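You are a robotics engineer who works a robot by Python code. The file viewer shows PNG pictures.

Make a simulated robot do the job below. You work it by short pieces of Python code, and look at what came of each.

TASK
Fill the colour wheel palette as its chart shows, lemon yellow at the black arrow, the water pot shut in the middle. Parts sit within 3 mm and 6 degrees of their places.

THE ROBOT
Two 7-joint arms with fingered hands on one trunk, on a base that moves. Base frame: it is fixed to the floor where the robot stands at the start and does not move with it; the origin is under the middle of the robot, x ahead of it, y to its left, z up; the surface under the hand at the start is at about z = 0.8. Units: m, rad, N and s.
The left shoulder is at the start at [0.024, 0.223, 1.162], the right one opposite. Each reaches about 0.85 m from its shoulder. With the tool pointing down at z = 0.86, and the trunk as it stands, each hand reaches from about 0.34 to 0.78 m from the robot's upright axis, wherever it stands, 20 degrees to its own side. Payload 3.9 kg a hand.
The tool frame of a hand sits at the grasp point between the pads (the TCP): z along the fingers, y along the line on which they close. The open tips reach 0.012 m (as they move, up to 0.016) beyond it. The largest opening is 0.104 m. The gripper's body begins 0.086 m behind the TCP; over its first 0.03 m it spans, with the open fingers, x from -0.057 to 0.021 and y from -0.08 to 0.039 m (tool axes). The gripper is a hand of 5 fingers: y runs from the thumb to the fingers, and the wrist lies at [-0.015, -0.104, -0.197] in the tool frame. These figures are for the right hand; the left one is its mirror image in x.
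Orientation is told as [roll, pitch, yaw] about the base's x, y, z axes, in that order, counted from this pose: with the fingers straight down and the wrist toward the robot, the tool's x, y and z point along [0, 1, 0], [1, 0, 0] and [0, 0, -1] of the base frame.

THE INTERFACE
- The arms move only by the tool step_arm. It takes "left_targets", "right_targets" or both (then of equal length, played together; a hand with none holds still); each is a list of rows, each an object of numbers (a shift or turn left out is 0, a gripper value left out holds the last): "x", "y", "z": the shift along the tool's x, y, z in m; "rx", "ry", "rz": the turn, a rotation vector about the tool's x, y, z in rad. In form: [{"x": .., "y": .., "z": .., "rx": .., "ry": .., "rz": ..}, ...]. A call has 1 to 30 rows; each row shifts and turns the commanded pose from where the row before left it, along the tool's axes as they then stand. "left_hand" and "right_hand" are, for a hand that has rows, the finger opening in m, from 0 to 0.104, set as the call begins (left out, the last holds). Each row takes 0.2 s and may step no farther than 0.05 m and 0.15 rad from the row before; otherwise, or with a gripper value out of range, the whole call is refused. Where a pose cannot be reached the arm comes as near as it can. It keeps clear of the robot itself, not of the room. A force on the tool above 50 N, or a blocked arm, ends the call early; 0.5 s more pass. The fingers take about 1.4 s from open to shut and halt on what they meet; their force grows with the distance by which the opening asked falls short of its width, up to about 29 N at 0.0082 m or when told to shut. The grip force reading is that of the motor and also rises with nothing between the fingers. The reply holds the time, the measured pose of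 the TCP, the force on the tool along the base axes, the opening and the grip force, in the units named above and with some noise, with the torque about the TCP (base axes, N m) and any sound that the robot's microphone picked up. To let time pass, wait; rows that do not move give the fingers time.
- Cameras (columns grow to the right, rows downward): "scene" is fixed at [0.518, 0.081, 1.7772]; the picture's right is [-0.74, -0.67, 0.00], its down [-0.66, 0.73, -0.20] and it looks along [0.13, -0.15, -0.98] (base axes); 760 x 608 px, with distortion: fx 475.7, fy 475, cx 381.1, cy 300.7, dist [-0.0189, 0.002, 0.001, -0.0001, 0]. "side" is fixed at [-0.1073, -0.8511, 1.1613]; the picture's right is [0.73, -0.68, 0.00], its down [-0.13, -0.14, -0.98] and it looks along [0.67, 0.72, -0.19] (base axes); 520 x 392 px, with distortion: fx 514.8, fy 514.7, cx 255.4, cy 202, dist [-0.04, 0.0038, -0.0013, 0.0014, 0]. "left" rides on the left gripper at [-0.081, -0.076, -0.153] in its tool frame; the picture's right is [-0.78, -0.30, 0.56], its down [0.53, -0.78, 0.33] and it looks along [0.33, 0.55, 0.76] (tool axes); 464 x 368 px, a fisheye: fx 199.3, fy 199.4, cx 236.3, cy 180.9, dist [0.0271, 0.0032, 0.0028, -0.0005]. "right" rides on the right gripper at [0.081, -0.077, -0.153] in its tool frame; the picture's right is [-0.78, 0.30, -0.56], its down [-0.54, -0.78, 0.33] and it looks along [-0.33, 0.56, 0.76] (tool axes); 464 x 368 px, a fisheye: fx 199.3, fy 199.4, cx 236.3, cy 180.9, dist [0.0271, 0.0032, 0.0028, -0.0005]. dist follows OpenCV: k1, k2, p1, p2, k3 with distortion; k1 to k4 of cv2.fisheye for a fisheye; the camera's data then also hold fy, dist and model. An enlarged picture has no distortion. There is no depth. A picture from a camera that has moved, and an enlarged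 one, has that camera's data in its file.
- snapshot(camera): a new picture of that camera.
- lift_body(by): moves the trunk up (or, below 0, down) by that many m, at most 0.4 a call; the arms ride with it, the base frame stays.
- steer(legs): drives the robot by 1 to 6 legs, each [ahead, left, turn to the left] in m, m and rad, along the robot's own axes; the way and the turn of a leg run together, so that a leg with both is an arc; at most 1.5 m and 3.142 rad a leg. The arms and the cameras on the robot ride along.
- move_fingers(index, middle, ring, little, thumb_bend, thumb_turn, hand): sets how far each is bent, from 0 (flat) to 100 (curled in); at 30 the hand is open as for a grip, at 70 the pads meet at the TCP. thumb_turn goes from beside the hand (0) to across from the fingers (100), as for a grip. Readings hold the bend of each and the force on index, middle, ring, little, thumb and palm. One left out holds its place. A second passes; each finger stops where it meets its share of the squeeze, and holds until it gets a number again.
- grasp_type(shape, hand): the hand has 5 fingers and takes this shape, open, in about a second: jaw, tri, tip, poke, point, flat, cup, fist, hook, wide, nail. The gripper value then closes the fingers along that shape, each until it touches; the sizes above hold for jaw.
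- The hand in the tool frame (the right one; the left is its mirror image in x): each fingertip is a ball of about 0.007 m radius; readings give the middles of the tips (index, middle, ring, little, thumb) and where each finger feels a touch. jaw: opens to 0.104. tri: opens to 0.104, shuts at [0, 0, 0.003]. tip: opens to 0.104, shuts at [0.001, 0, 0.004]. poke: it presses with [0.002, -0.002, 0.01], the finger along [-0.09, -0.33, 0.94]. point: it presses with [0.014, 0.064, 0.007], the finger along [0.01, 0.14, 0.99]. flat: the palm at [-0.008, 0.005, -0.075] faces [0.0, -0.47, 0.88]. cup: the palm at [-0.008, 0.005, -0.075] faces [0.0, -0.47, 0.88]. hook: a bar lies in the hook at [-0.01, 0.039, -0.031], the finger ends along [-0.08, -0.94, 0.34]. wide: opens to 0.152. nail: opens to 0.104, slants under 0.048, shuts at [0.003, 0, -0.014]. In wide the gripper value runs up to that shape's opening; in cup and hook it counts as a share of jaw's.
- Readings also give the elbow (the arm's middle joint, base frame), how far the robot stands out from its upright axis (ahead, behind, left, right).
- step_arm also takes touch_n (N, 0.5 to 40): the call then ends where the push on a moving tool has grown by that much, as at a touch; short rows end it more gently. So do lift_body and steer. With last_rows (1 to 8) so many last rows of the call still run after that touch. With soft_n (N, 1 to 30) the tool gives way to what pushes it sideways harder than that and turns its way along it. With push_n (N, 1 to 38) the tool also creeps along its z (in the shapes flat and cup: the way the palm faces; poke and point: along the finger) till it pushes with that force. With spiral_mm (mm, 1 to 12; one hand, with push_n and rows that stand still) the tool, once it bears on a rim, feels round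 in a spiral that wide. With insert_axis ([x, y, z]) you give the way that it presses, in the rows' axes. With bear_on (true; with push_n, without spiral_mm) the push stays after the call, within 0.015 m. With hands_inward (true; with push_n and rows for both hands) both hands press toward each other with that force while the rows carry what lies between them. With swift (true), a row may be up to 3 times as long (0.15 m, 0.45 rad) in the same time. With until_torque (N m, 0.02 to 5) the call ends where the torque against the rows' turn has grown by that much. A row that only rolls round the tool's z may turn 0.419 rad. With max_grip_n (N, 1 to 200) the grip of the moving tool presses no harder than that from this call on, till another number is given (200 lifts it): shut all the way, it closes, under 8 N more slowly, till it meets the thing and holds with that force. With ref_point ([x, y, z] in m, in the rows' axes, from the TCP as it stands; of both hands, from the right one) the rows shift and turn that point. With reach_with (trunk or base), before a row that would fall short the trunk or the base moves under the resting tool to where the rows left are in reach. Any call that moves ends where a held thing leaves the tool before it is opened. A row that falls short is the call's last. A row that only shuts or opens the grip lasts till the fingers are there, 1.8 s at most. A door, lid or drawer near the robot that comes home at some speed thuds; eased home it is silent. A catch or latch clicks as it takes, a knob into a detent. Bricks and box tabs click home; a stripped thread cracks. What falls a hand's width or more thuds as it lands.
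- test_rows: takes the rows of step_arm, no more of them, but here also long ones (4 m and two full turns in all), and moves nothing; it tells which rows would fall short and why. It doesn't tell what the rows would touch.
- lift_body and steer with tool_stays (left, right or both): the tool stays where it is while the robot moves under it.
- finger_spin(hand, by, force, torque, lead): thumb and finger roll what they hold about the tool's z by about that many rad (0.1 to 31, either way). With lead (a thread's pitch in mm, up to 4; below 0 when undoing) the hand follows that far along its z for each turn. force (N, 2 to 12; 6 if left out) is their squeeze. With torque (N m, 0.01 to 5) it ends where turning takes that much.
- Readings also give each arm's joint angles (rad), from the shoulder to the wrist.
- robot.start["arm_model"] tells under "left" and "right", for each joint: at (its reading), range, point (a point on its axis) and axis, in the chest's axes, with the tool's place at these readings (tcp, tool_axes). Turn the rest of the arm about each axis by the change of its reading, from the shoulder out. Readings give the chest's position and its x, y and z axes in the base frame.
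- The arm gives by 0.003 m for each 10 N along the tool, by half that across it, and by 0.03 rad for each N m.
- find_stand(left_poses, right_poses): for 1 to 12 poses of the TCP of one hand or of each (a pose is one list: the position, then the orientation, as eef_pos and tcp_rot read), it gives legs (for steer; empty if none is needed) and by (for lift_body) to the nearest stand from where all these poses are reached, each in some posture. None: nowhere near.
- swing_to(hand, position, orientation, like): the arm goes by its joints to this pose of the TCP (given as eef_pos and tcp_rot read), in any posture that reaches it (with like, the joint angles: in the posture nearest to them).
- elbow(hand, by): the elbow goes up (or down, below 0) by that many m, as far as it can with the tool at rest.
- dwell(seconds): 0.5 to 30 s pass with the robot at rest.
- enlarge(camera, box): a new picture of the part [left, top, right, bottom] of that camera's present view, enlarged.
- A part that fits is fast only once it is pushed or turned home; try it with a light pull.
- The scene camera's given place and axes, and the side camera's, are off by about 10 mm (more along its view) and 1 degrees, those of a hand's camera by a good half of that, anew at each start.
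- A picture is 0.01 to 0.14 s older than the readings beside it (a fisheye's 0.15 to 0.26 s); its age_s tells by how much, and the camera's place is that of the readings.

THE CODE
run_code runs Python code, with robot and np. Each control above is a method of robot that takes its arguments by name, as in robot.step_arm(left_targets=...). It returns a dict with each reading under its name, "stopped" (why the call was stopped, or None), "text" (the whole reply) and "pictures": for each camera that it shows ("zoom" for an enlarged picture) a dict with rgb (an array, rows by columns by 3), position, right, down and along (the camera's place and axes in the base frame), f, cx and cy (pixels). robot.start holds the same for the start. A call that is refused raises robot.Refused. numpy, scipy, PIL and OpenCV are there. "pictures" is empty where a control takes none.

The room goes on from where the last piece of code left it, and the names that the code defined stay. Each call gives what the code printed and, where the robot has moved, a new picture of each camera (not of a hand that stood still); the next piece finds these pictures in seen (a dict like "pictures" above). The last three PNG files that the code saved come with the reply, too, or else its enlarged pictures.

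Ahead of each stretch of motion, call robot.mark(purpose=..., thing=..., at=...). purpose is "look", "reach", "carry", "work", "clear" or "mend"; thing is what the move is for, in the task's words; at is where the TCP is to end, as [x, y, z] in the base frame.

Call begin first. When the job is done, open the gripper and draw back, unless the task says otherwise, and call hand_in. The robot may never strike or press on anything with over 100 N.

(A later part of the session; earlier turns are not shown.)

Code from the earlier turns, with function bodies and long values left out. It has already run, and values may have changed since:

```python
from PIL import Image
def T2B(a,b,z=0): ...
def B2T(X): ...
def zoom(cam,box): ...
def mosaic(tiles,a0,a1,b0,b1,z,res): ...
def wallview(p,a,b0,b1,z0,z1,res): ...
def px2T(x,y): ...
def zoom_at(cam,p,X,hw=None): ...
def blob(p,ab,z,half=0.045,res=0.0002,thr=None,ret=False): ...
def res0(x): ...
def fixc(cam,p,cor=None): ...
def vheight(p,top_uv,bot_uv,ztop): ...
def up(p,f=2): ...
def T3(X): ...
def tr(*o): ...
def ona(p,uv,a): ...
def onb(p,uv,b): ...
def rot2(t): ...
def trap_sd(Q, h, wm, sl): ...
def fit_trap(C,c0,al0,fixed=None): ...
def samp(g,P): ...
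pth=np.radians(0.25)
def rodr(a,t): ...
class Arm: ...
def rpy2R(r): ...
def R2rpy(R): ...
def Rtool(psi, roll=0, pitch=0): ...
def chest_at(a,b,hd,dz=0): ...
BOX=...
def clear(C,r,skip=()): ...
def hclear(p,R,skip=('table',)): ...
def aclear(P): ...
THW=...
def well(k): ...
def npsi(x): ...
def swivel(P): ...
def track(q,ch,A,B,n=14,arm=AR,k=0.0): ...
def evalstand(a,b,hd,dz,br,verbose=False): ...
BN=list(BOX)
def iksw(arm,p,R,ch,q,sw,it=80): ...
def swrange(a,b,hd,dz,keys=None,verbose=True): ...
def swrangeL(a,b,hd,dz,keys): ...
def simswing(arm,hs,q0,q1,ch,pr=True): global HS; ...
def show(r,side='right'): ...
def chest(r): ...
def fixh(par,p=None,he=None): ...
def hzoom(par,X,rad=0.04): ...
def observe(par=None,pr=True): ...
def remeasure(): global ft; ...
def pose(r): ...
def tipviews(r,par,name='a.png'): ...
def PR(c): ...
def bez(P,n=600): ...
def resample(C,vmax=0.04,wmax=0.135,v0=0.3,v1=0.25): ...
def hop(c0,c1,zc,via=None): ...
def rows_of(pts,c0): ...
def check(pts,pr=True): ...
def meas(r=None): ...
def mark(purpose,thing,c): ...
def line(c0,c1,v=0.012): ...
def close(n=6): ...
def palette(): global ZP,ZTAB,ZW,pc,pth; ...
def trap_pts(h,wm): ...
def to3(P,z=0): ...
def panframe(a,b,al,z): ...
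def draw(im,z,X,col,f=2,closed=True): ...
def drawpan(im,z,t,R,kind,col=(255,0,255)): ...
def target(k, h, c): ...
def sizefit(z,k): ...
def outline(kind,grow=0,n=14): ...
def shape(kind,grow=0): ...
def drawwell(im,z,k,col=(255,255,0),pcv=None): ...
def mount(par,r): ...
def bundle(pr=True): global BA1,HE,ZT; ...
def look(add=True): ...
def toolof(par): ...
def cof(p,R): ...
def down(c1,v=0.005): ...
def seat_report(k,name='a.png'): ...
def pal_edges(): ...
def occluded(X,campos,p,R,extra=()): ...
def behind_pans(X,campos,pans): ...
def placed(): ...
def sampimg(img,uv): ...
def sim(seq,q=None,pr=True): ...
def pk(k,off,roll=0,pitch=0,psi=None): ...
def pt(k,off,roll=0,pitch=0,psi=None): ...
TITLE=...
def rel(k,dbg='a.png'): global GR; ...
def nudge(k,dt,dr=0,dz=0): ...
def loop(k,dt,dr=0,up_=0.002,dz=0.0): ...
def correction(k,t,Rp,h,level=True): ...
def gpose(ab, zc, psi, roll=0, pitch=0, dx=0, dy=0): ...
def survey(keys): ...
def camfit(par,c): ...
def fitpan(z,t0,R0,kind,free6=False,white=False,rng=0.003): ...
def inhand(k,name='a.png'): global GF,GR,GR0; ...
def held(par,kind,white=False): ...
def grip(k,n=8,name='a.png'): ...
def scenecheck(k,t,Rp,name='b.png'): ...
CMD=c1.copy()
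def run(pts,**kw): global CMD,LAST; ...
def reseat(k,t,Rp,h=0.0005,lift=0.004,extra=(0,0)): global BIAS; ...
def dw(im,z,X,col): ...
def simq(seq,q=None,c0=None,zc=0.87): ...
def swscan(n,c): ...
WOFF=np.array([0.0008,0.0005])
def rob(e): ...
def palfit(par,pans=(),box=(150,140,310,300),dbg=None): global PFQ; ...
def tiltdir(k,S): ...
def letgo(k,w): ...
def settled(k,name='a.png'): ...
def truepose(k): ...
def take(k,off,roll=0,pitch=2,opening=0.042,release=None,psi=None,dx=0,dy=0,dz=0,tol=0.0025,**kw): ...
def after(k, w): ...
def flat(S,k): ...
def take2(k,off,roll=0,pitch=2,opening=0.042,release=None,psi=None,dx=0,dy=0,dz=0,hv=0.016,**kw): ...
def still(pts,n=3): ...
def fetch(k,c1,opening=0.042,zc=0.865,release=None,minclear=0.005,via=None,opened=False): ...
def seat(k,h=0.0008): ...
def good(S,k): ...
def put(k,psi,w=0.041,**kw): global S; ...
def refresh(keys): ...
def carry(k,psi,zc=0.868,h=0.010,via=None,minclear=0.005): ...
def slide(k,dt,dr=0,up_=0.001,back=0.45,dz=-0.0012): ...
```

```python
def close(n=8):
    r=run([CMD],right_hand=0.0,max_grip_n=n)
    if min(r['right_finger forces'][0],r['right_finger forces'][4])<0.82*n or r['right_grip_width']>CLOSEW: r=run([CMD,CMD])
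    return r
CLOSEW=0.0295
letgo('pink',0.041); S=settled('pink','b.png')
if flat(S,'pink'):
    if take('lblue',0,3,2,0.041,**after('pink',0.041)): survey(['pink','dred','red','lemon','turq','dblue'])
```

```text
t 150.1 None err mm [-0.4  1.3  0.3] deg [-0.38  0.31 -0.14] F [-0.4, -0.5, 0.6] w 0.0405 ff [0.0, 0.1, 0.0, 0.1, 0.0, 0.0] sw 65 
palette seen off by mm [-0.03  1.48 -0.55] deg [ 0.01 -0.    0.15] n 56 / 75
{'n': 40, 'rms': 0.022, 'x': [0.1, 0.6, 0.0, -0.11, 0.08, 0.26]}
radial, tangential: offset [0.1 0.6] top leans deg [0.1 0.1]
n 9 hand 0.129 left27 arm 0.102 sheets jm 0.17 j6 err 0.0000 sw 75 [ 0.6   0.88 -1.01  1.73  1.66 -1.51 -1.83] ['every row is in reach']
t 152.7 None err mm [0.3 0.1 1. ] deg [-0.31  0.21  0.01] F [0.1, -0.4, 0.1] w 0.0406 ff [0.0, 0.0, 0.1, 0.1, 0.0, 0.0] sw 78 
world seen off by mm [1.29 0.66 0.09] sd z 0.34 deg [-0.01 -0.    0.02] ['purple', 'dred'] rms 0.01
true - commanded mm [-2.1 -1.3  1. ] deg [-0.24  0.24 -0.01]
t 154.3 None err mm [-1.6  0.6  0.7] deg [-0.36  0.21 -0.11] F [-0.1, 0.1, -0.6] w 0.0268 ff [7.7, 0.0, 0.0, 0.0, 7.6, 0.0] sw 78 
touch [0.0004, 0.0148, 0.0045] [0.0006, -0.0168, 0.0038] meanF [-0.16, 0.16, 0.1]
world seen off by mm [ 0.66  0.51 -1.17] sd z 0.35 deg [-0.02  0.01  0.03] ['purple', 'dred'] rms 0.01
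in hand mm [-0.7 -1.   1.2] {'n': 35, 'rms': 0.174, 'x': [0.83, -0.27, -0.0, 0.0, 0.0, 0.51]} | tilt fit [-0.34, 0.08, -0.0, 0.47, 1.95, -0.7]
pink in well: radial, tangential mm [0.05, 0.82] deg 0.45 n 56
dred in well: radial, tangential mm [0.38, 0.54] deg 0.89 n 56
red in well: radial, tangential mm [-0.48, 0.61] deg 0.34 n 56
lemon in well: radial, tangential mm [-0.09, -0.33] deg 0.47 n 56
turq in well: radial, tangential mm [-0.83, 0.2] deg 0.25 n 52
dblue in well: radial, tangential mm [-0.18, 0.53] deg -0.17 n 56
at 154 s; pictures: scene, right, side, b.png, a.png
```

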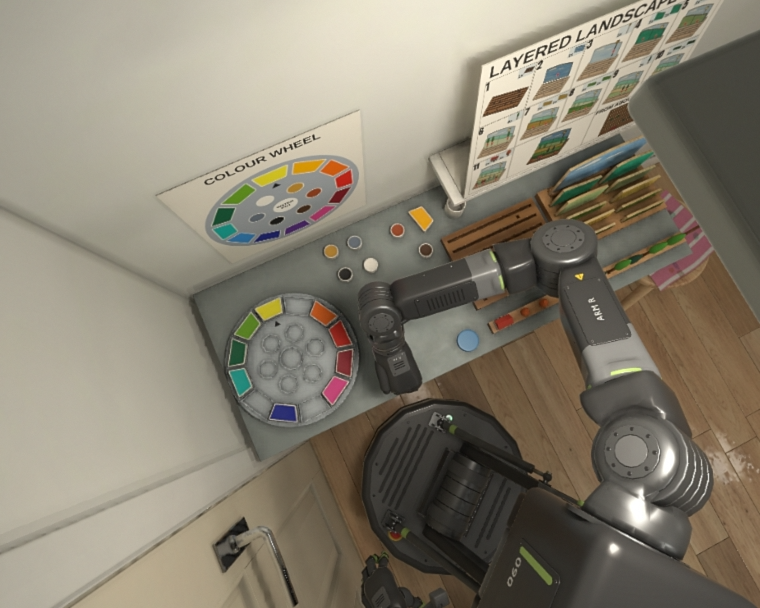

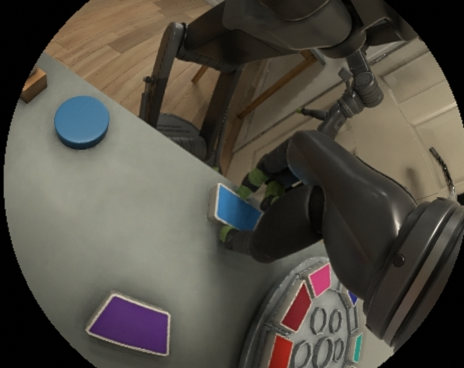

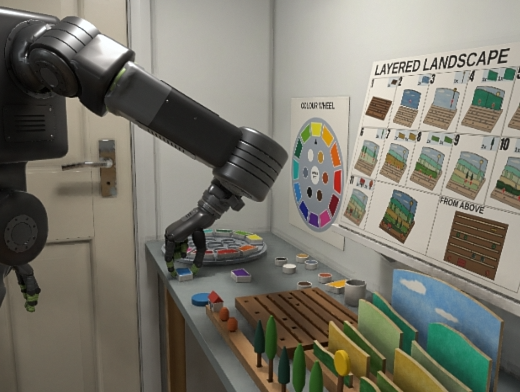

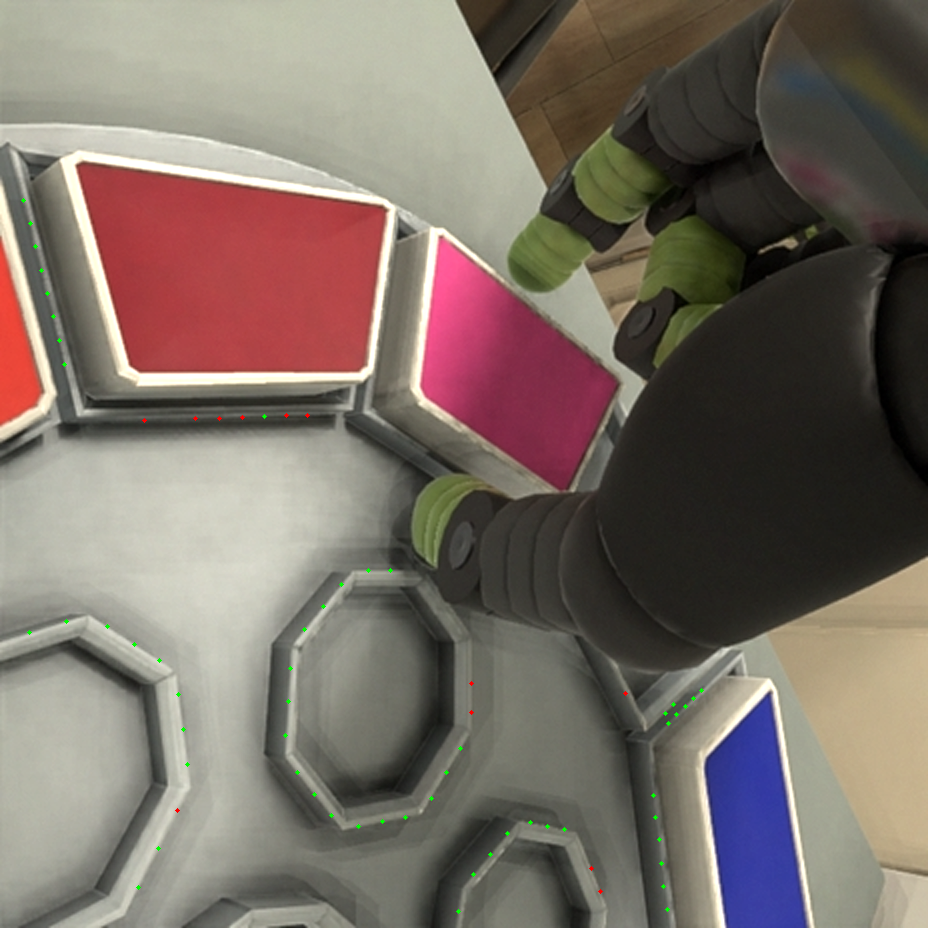

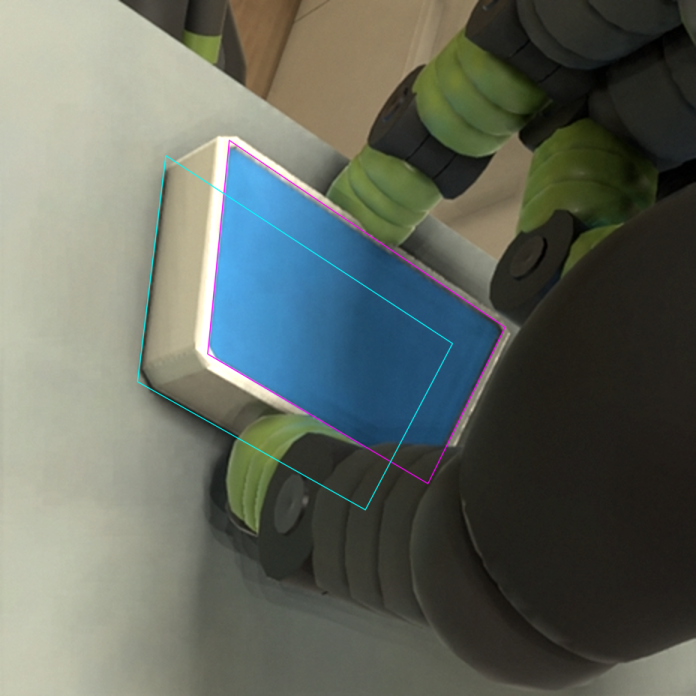

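```python
pth+=np.radians(0.14); BIAS=0.0
put('lblue',120)
```

```text
n 12 hand 0.022 left11 arm 0.102 poster jm 0.51 j6 err 0.0000 sw 59 [ 0.89  0.36 -1.06  1.2   1.38 -1.02 -0.89] ['every row is in reach']
t 157.8 None err mm [0.2 1.  1. ] deg [-0.65 -0.02  0.07] F [0.3, -0.7, -0.9] w 0.0277 ff [7.4, 0.0, 0.0, 0.0, 7.4, 0.1] sw 57 
palette seen off by mm [-0.19  2.23  0.25] deg [-0.02  0.01 -0.07] n 57 / 66
pan vs well mm [ 0.1 -1.1 11.5] yaw 0.0 tilt 0.8 {'n': 46, 'rms': 0.168, 'x': [-0.11, -0.16, -0.0, -0.44, -0.55, 0.49]}
corr mm [ -0.1   1.1 -10.5] deg [-0.03 -0.    0.  ]
t 159.2 None err mm [ 2.  -0.7  1.7] deg [-0.57 -0.02  0.12] F [-0.6, -0.2, -0.3] w 0.0277 ff [7.5, 0.0, 0.1, 0.0, 7.6, 0.0] sw 56 
palette seen off by mm [0.59 1.34 0.62] deg [-0.01 -0.02 -0.07] n 51 / 64
pan vs well mm [0.4 0.2 0.9] yaw 0.2 tilt 1.0 {'n': 47, 'rms': 0.155, 'x': [-0.08, -0.08, -0.0, -0.31, -0.75, 0.75]}
radial, tangential: offset [-0.  -0.5] top leans deg [-1. -0.]
t 160.8 None err mm [ 1.6 -0.8  1.4] deg [-0.57 -0.02  0.12] F [-0.3, 0.8, -0.8] w 0.04 ff [0.0, 0.0, 0.0, 0.1, 0.0, 0.0] sw 56 
palette seen off by mm [0.55 1.23 0.59] deg [-0.01 -0.02 -0.09] n 49 / 64
{'n': 54, 'rms': 0.171, 'x': [-0.03, -0.13, -0.0, 0.22, 1.71, -0.62]}
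radial, tangential: offset [-0.  -0.1] top leans deg [ 1.7 -0.2]
flat True
at 161 s; pictures: scene, right, side, b.png, a.png
```

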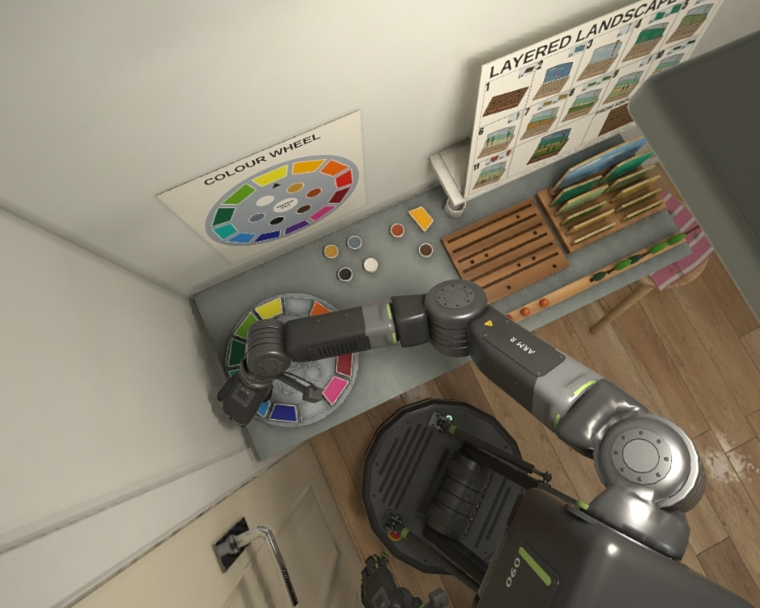

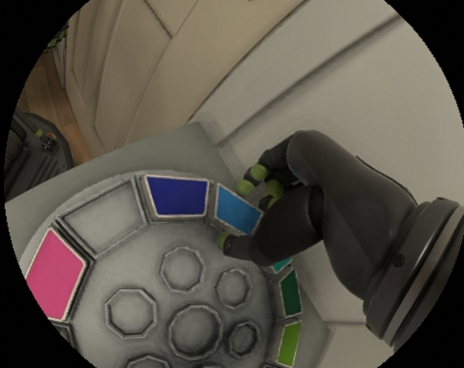

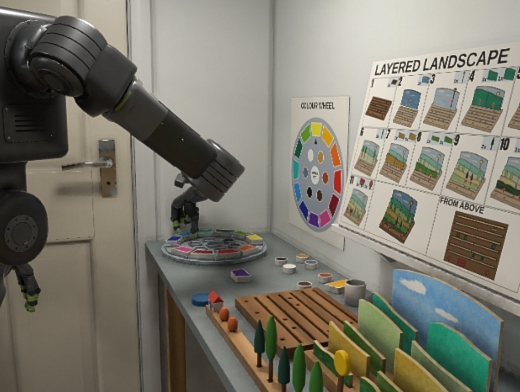

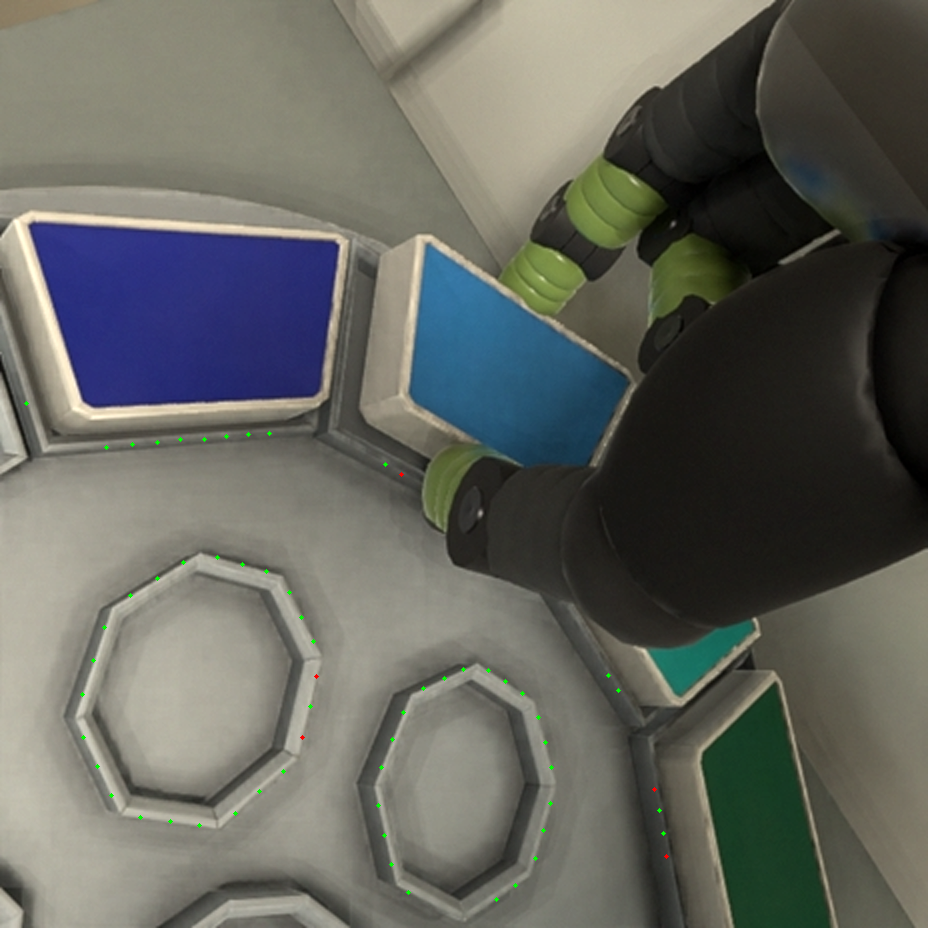

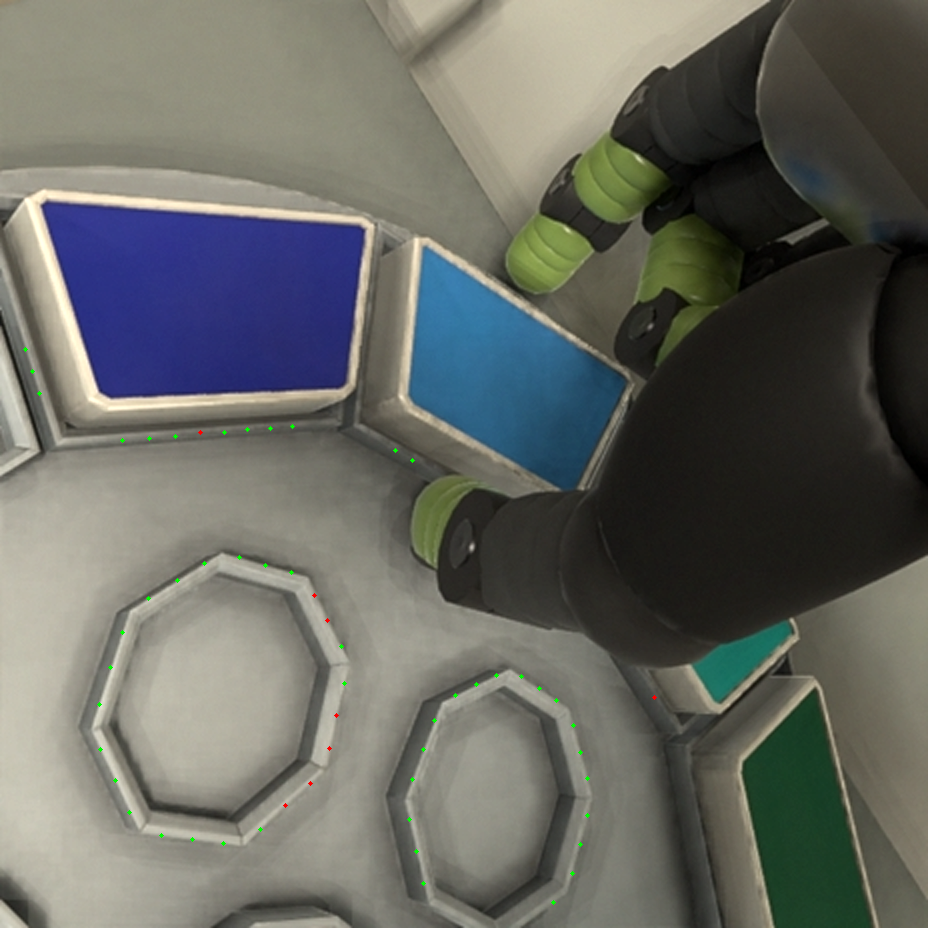

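```python
CMD[:3]+=[0.0005,0,0.0007]; CMD[3]-=0.4
if take('purple',0,0,2,0.042,**after('lblue',0.041)):
    survey(['lblue']); put('purple',180)
```

```text
n 20 hand 0.022 left11 arm 0.054 sheets jm 0.29 j4 err 0.0000 sw 65 [-0.    0.89 -0.58  2.15  0.03 -1.48  1.49] ['every row is in reach']
t 165.5 None err mm [ 0.8 -0.5  1.2] deg [ 0.16 -0.34  0.23] F [-0.4, 0.5, 0.1] w 0.04 ff [0.0, 0.1, 0.0, 0.1, 0.0, 0.0] sw 65 
world seen off by mm [ 1.31  0.49 -0.7 ] sd z 0.34 deg [ 0.07  0.02 -0.04] ['grey', 'black', 'ochre', 'orange', 'red', 'dred'] rms 0.08
true - commanded mm [-0.7 -1.5  0.7] deg [ 0.06 -0.33  0.19]
t 166.9 None err mm [ 0.8 -0.6  1.3] deg [ 0.16 -0.34  0.23] F [0.8, -0.1, -0.6] w 0.0285 ff [7.4, 0.1, 0.0, 0.0, 7.4, 0.0] sw 65 
touch [-0.0004, 0.0161, 0.0035] [0.0002, -0.0162, 0.0035] meanF [0.09, -0.01, 0.27]
world seen off by mm [ 1.13  0.28 -0.76] sd z 0.34 deg [ 0.07  0.02 -0.02] ['grey', 'black', 'ochre', 'orange', 'red', 'dred'] rms 0.09
in hand mm [ 0.8 -0.5  1.3] {'n': 45, 'rms': 0.194, 'x': [-0.38, -0.01, -0.0, -0.0, 0.0, -1.01]} | tilt fit [0.0, 0.01, -0.0, -0.17, 1.32, -0.12]
lblue in well: radial, tangential mm [-0.18, 0.06] deg -0.44 n 56
n 25 hand 0.094 frame22 arm 0.055 sheets jm 0.26 j4 err 0.0000 sw 67 [ 1.    0.33 -1.22  1.11  1.69 -1.61 -1.81] ['every row is in reach']
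t 172.6 None err mm [-0.4  1.6  0.4] deg [-0.3   0.11 -0.22] F [-0.9, -1.0, 0.0] w 0.028 ff [7.6, 0.0, 0.1, 0.1, 7.6, 0.0] sw 65 
palette seen off by mm [ 1.35  0.55 -0.85] deg [ 0.02  0.   -0.01] n 49 / 69
pan vs well mm [-0.2 -1.3 10.7] yaw 1.8 tilt 1.1 {'n': 38, 'rms': 0.195, 'x': [-0.29, 0.6, -0.0, 1.23, -0.07, 2.13]}
corr mm [ 0.2  1.3 -9.7] deg [-1.79 -0.    0.  ]
t 174.4 None err mm [0.4 0.  0.8] deg [-0.01  0.29  0.06] F [-1.1, -0.5, 1.3] w 0.0281 ff [7.7, 0.0, 0.0, 0.1, 7.5, 0.0] sw 65 
palette seen off by mm [0.13 1.01 0.82] deg [0.02 0.   0.03] n 48 / 67
pan vs well mm [ 0.5 -0.7  1.7] yaw -0.1 tilt 3.0 {'n': 40, 'rms': 0.165, 'x': [-0.03, 0.91, -0.0, -2.51, -0.33, 1.61]}
radial, tangential: offset [-0.5  0.7] top leans deg [-0.2  3. ]
HOLDING
at 174 s; pictures: scene, right, side, b.png, a.png
```

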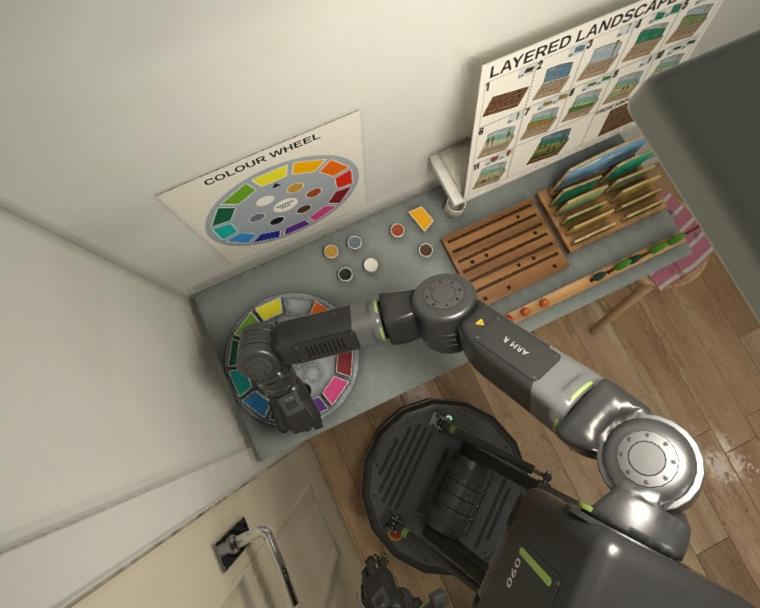

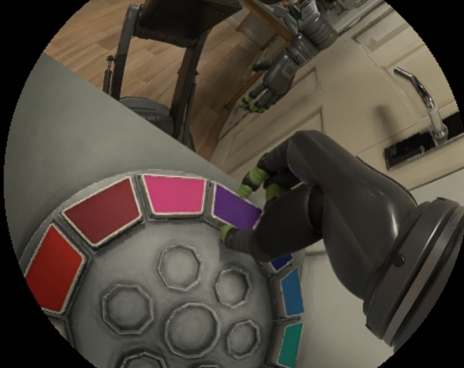

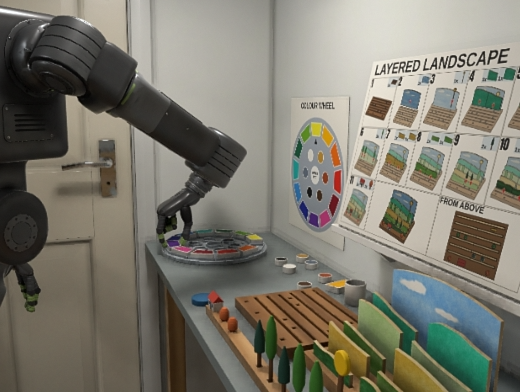

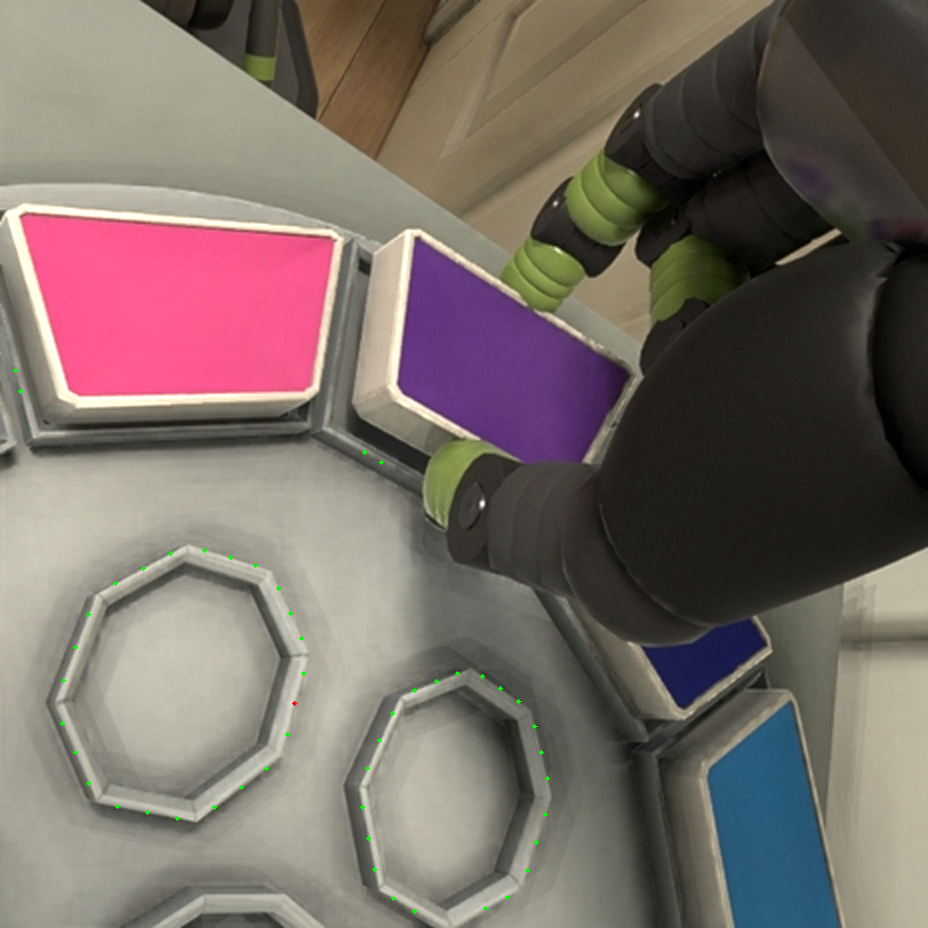

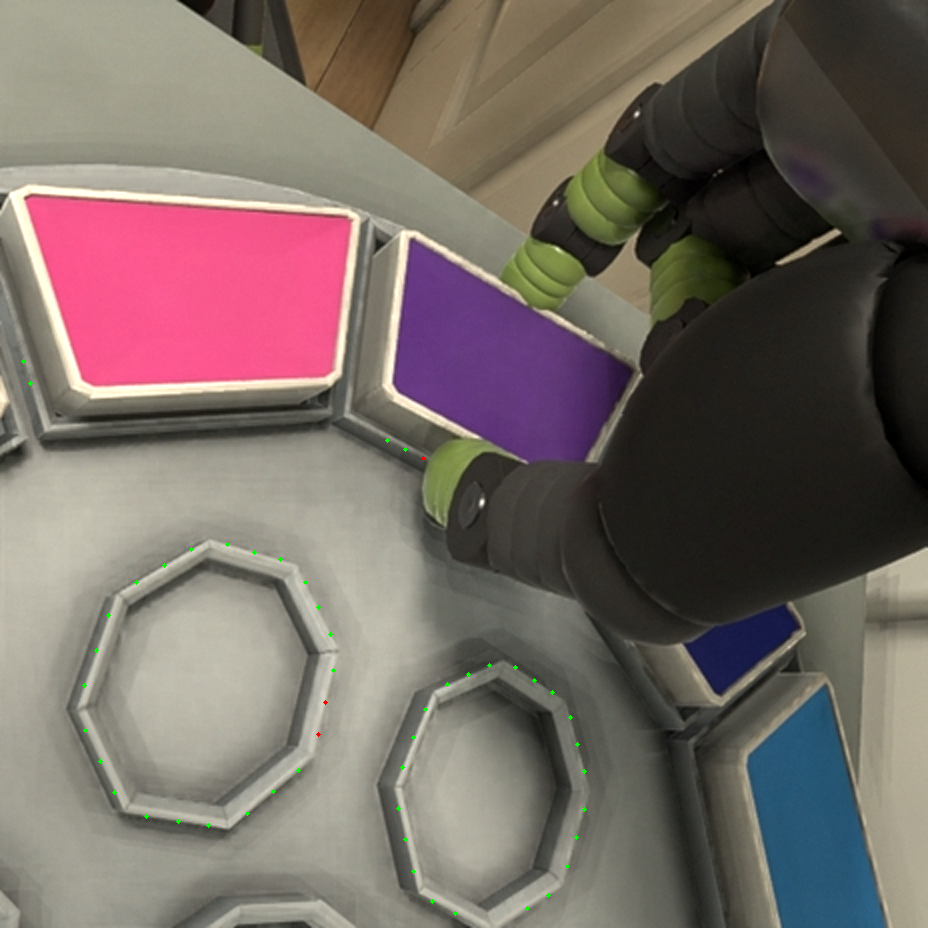

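```python
def finish(k,w=0.041):
    global S
    n=np.degrees(rot2(-well(k)[2])@B2T(S[1][:,2]))
    if S[2][2]<2.6 and abs(n[0])<3.0 and abs(n[1])<(2.0 if k in THW else 3.0):
        letgo(k,w); S=settled(k); print('flat',flat(S,k)); return flat(S,k)
    print('HOLDING'); return False
S=slide('purple',0.0017,0.0006,0.001,0.45,-0.0007); finish('purple')
```

```text
t 175.6 None err mm [1.3 0.4 1. ] deg [-0.01  0.29  0.06] F [1.0, 0.2, 0.2] w 0.028 ff [7.3, 0.1, 0.1, 0.0, 8.6, 0.0] sw 65 
palette seen off by mm [ 0.31  2.34 -1.49] deg [-0.02  0.02 -0.11] n 56 / 65
pan vs well mm [-0.1 -1.3  0.8] yaw 1.1 tilt 1.0 {'n': 39, 'rms': 0.181, 'x': [-0.19, 0.42, -0.0, -0.49, -0.1, 2.76]}
radial, tangential: offset [0.1 1.3] top leans deg [0.1 1. ]
t 177.2 None err mm [ 1.6 -0.1  0.8] deg [-0.01  0.29  0.06] F [-0.8, 0.0, 0.4] w 0.0399 ff [0.1, 0.0, 0.1, 0.1, 0.0, 0.0] sw 65 
palette seen off by mm [ 0.12  1.85 -0.73] deg [ 0.01  0.01 -0.01] n 51 / 66
{'n': 39, 'rms': 0.035, 'x': [-0.06, -0.21, -0.0, -2.93, 2.14, -1.87]}
radial, tangential: offset [-0.1 -0.2] top leans deg [2.2 2.9]
flat False
at 177 s; pictures: scene, right, side, a.png
```

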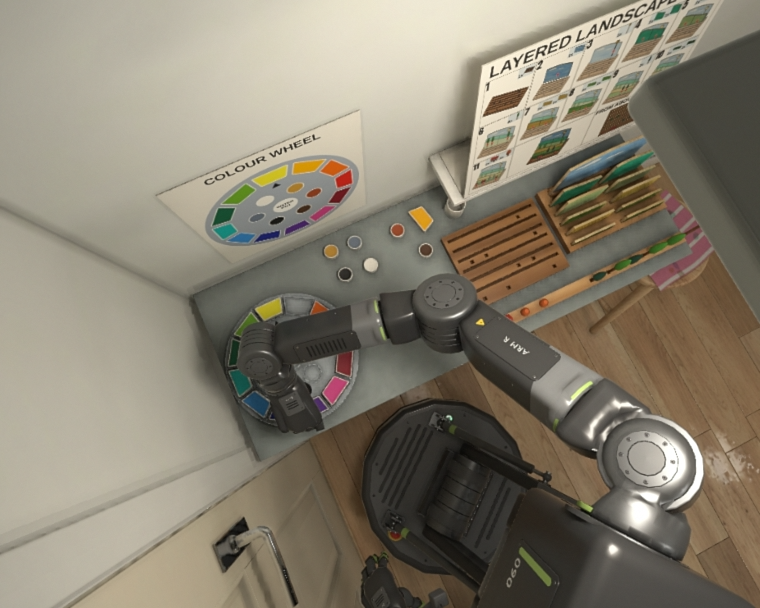

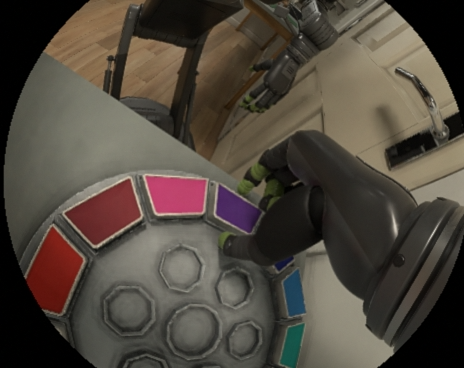

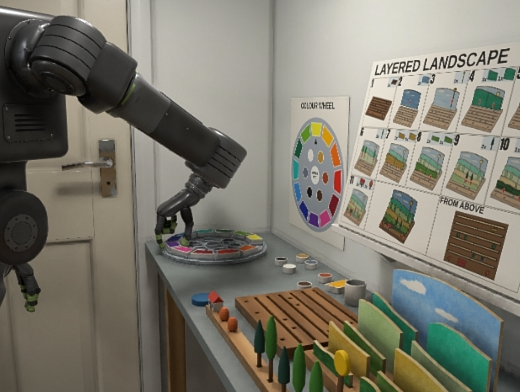

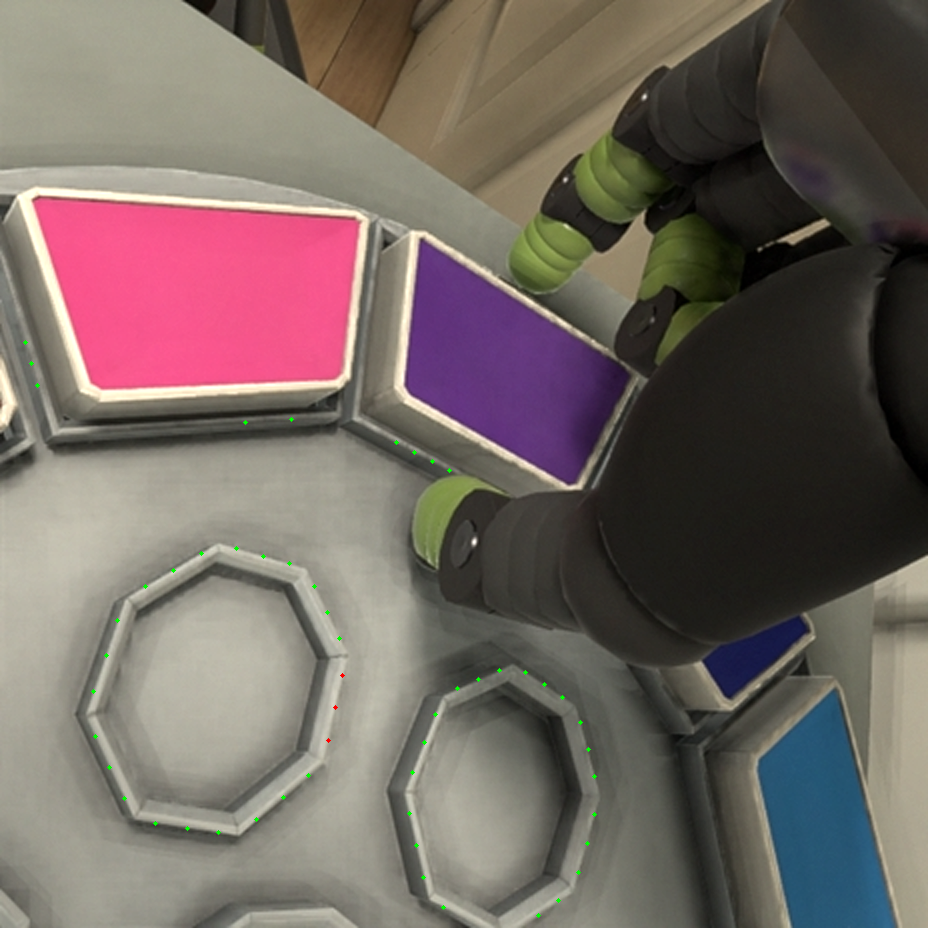

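```python
k='purple'; par=look(False); t0,R0=panframe(*well(k),ZP+0.0145); f=palfit(par,[(t0,R0,'w',0.0145)]); ts=2*t0-f(t0,R0)[0]; z=hzoom(par,ts,0.04)
im=np.clip(up(z)*1.2,0,255).astype(np.uint8); draw(im,z,to3(shape('w'))@R0.T+ts,(0,255,0)); Image.fromarray(im).save('a.png')
zs=fixc('side',zoom('side',[150,210,236,275])); im=np.clip(up(zs,3)*1.2,0,255).astype(np.uint8); draw(im,zs,to3(shape('w'))@R0.T+t0,(0,255,0),3); Image.fromarray(im[400:950,100:1100]).save('b.png')
```

```text
palette seen off by mm [ 0.12  1.85 -0.71] deg [ 0.01  0.01 -0.02] n 51 / 66
at 177 s; pictures: a.png, b.png
```

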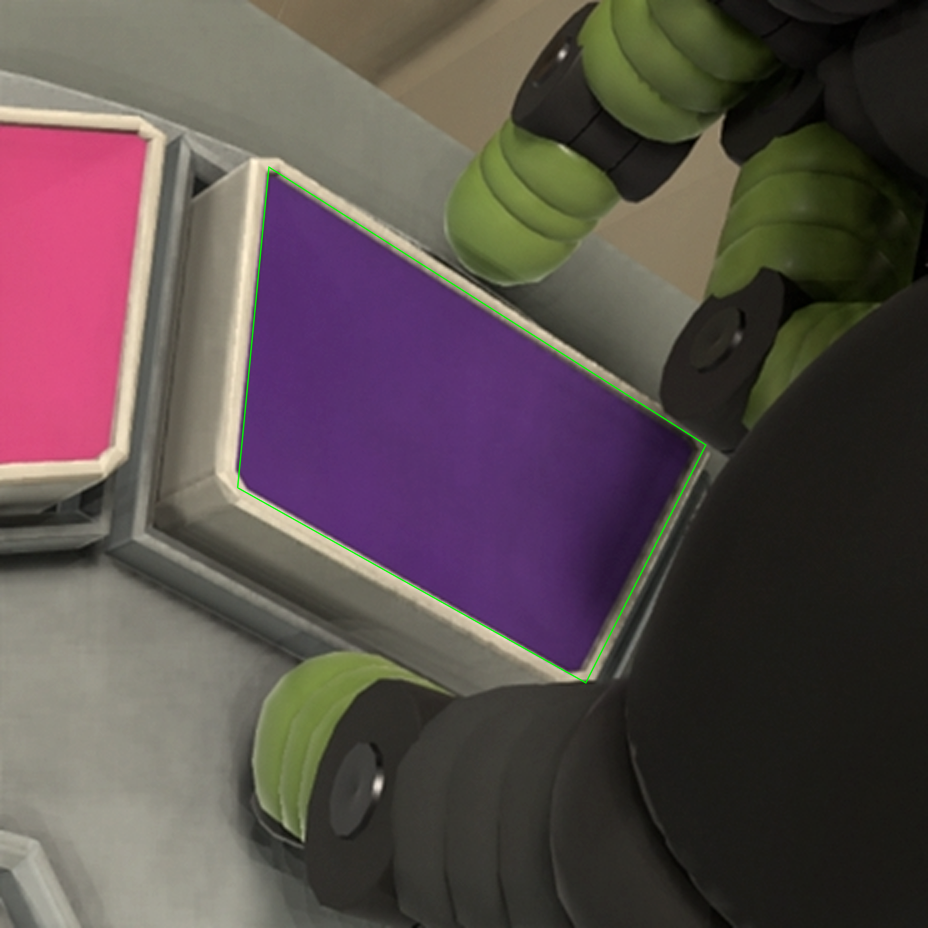

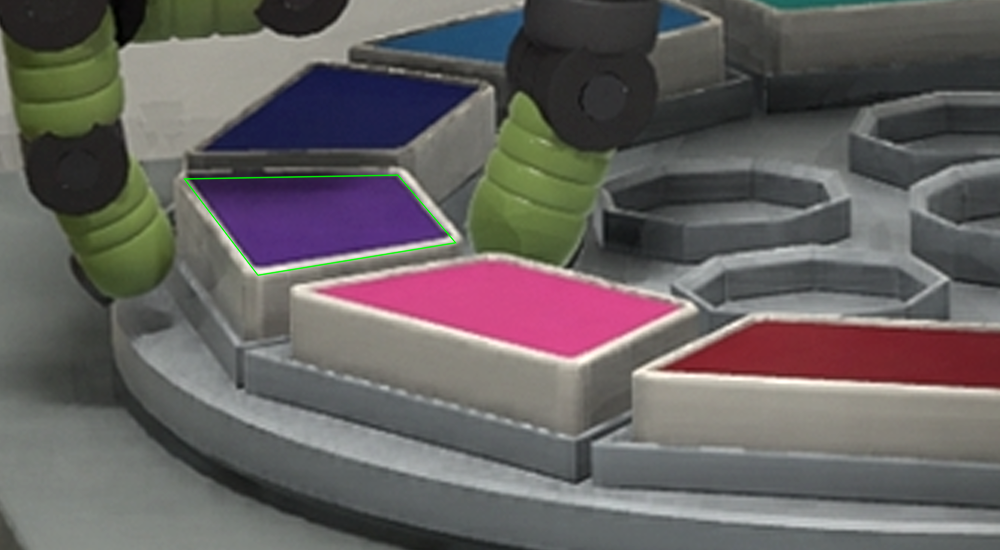

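```python
BOX['back'][0]=0.803; BOX['shelf'][3]=0.016; BOX['poster'][3]=-0.004; BOX['board'][3]=0.030; BX=np.array([BOX[k] for k in BN])
RP=dict(white=(55,0,60),black=(60,0,60),umber=(10,8,60),grey=(60,22,60),ochre=(70,22,60),sienna=(60,15,60))
seq=[]
for k,(psi,roll,psi2) in RP.items(): seq+=[pk(k,0,roll,2,psi),pt(k,0,roll,2,psi2)]
simq(seq);
```

```text
white pick   55 n 20 hand 0.052 back22 arm 0.049 poster jm 0.40 j6 err 0.0000 sw 93 [ 0.43  1.19 -0.88  1.63  1.07 -0.52  0.16]
     white put   60 n 11 hand 0.052 back22 arm 0.049 poster jm 0.76 j4 err 0.0000 sw 60 [ 0.74  0.56 -0.97  1.45  0.65 -0.91  0.39]
    black pick   60 n 10 hand 0.047 back22 arm 0.061 poster jm 0.85 j4 err 0.0000 sw 83 [ 0.54  1.04 -0.88  1.55  1.09 -0.63  0.02]
     black put   60 n 11 hand 0.047 back22 arm 0.061 poster jm 0.69 j4 err 0.0000 sw 56 [ 0.62  0.55 -1.    1.72  0.43 -1.06  0.61]
    umber pick   10 n 14 hand 0.019 shelf22 arm 0.076 sheets jm 0.41 j4 err 0.0000 sw 101 [ 0.05  1.32 -0.68  1.93  0.28 -1.01  1.41]
     umber put   60 n 13 hand 0.020 shelf22 arm 0.073 sheets jm 0.39 j4 err 0.0000 sw 58 [ 0.53  0.64 -0.99  1.88  0.28 -1.15  0.63]
     grey pick   60 n 12 hand 0.012 back11 arm 0.063 poster jm 0.56 j4 err 0.0000 sw 86 [ 0.51  1.06 -0.91  1.57  0.56 -0.63  0.24]
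      grey put   60 n 12 hand 0.012 back11 arm 0.063 poster jm 0.73 j4 err 0.0000 sw 52 [ 0.7   0.37 -1.06  1.55  0.1  -1.22  0.52]
    ochre pick   70 n 11 hand 0.011 back11 arm 0.066 poster jm 0.74 j6 err 0.0000 sw 82 [ 0.64  0.97 -0.98  1.46  0.75 -0.58 -0.06]
     ochre put   60 n 9 hand 0.011 back11 arm 0.066 poster jm 0.76 j4 err 0.0001 sw 60 [ 0.63  0.6  -1.    1.68  0.19 -1.13  0.47]
   sienna pick   60 n 12 hand 0.007 shelf26 arm 0.010 poster jm 0.65 j4 err 0.0001 sw 104 [ 0.39  1.32 -0.94  1.59  0.96 -0.36  0.05]
    sienna put   60 n 12 hand 0.008 poster27 arm 0.010 poster jm 0.55 j4 err 0.0001 sw 61 [ 0.53  0.69 -0.96  1.85  0.25 -1.13  0.55]
at 177 s; pictures: none, as the robot has not moved
```

```python
CLOSEW=0.028
if take('white',0,0,2,0.041,psi=50,**after('purple',0.041)):
    survey(['purple'])
```

```text
n 21 hand 0.053 back22 arm 0.057 poster jm 0.40 j6 err 0.0000 sw 91 [ 0.4   1.18 -0.85  1.66  0.91 -0.56  0.35] ['every row is in reach']
t 182.7 None err mm [ 0.3 -1.3 -0.7] deg [-0.12 -0.34  0.12] F [0.5, 0.2, 0.1] w 0.0403 ff [0.0, 0.0, 0.0, 0.0, 0.0, 0.0] sw 91 
world seen off by mm [ 1.08  1.98 -0.58] sd z 0.10 deg [ 0.01 -0.1   0.02] ['umber', 'black', 'yorange', 'lemon', 'orange', 'red'] rms 0.07
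true - commanded mm [-0.3 -2.7 -0.3] deg [-0.05 -0.38  0.12]
t 183.9 None err mm [ 0.4 -1.2 -0.6] deg [-0.12 -0.34  0.12] F [-0.9, -0.7, 0.6] w 0.0237 ff [6.6, 0.0, 0.0, 0.0, 6.6, 0.1] sw 91 
touch [0.0003, 0.0151, 0.0042] [0.001, -0.015, 0.0029] meanF [-0.09, -0.04, 0.16]
world seen off by mm [ 1.68  0.74 -1.36] sd z 0.12 deg [ 0.04 -0.03  0.05] ['umber', 'yorange', 'orange', 'red'] rms 0.08
in hand mm [ 1.1 -0.5  1. ] {'n': 41, 'rms': 0.191, 'x': [-1.21, -0.62, 0.0, -0.0, -0.0, -0.0]} | tilt fit [-0.1, -0.0, -0.0, -0.51, -0.72, -0.0]
purple in well: radial, tangential mm [0.31, 0.45] deg -0.25 n 56
at 184 s; pictures: scene, right, side, a.png
```

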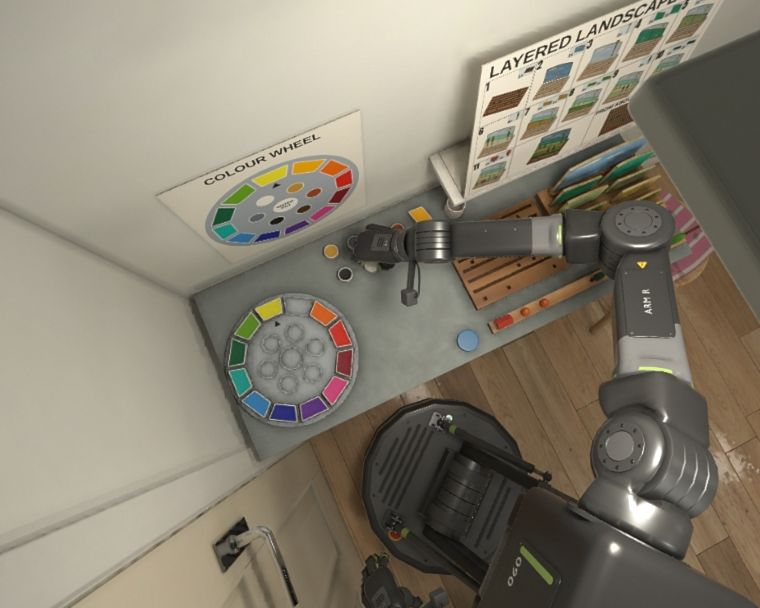

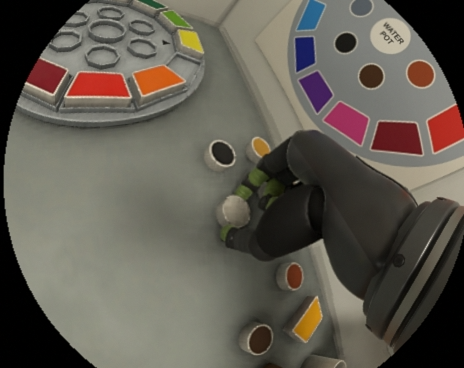

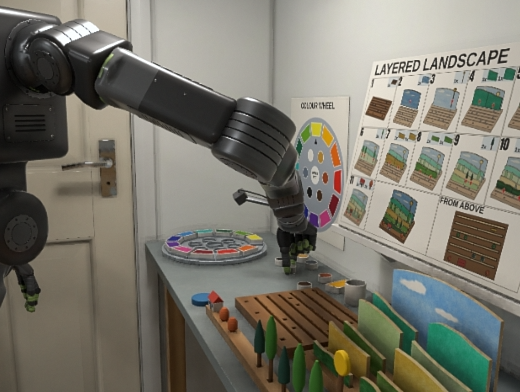

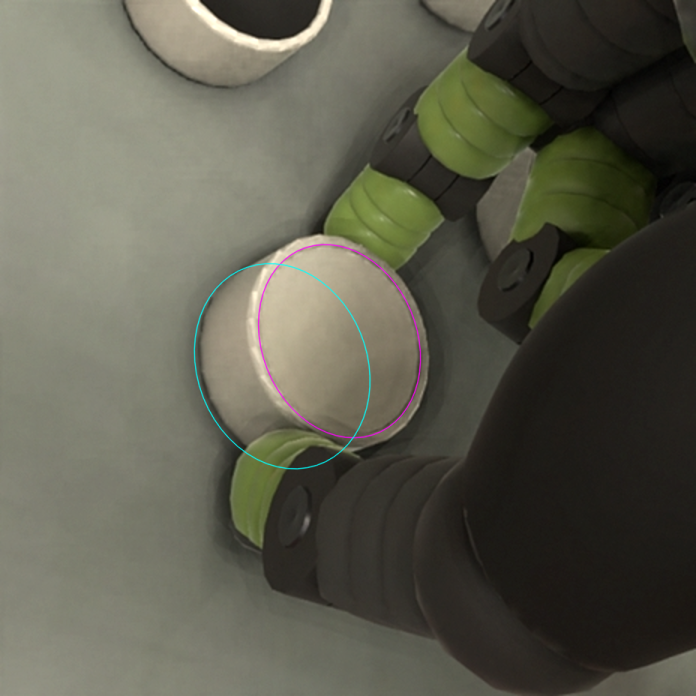

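```python
WOFF=np.array([0.0009,0.0012])
put('white',60,w=0.038)
```

```text
n 11 hand 0.053 back22 arm 0.057 poster jm 0.75 j4 err 0.0000 sw 60 [ 0.75  0.56 -0.96  1.47  0.66 -0.94  0.38] ['every row is in reach']
t 187.4 None err mm [ 0.2 -0.3 -0.3] deg [-0.26 -0.23  0.29] F [0.5, -0.2, -0.9] w 0.0236 ff [7.6, 0.1, 0.0, 0.0, 7.5, 0.0] sw 60 
palette seen off by mm [ 1.67  0.24 -0.2 ] deg [-0.1  -0.   -0.01] n 92 / 128
pan vs well mm [-0.4 -0.1 10.9] yaw -20.1 tilt 1.2 {'n': 33, 'rms': 0.102, 'x': [0.19, 0.48, 0.0, 0.36, 1.31, -0.0]}
corr mm [ 0.4  0.1 -9.9] deg [ 0. -0. -0.]
t 189.0 stopped in row 5 (right hand): the force on the tool changed by as much as was asked; the commanded pose now lies on the row's line, as far along as the tool got err mm [-0.1  0.3  1.8] deg [-0.21 -0.23 -0.11] F [-1.5, 0.5, 0.4] w 0.0236 ff [7.5, 0.1, 0.0, 0.0, 8.2, 0.0] sw 60 
palette seen off by mm [0.48 1.52 0.28] deg [-0.12  0.02  0.08] n 97 / 118
pan vs well mm [0.1 0.2 2.3] yaw -20.1 tilt 2.1 {'n': 34, 'rms': 0.16, 'x': [-0.24, 0.56, 0.0, -1.29, -1.49, -0.0]}
radial, tangential: offset [0.1 0.1] top leans deg [-0.9  1.8]
t 190.5 None err mm [0.3 0.6 1.5] deg [-0.21 -0.23 -0.11] F [0.7, -0.3, 0.4] w 0.0372 ff [0.1, 0.1, 0.0, 0.0, 0.0, 0.0] sw 60 
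palette seen off by mm [-0.25  1.5  -0.91] deg [-0.14  0.    0.13] n 93 / 116
{'n': 44, 'rms': 0.128, 'x': [-0.58, 0.09, -0.0, -0.17, 0.62, 0.0]}
radial, tangential: offset [-0.6  0.1] top leans deg [0.6 0. ]
flat True
at 191 s; pictures: scene, right, side, b.png, a.png
```

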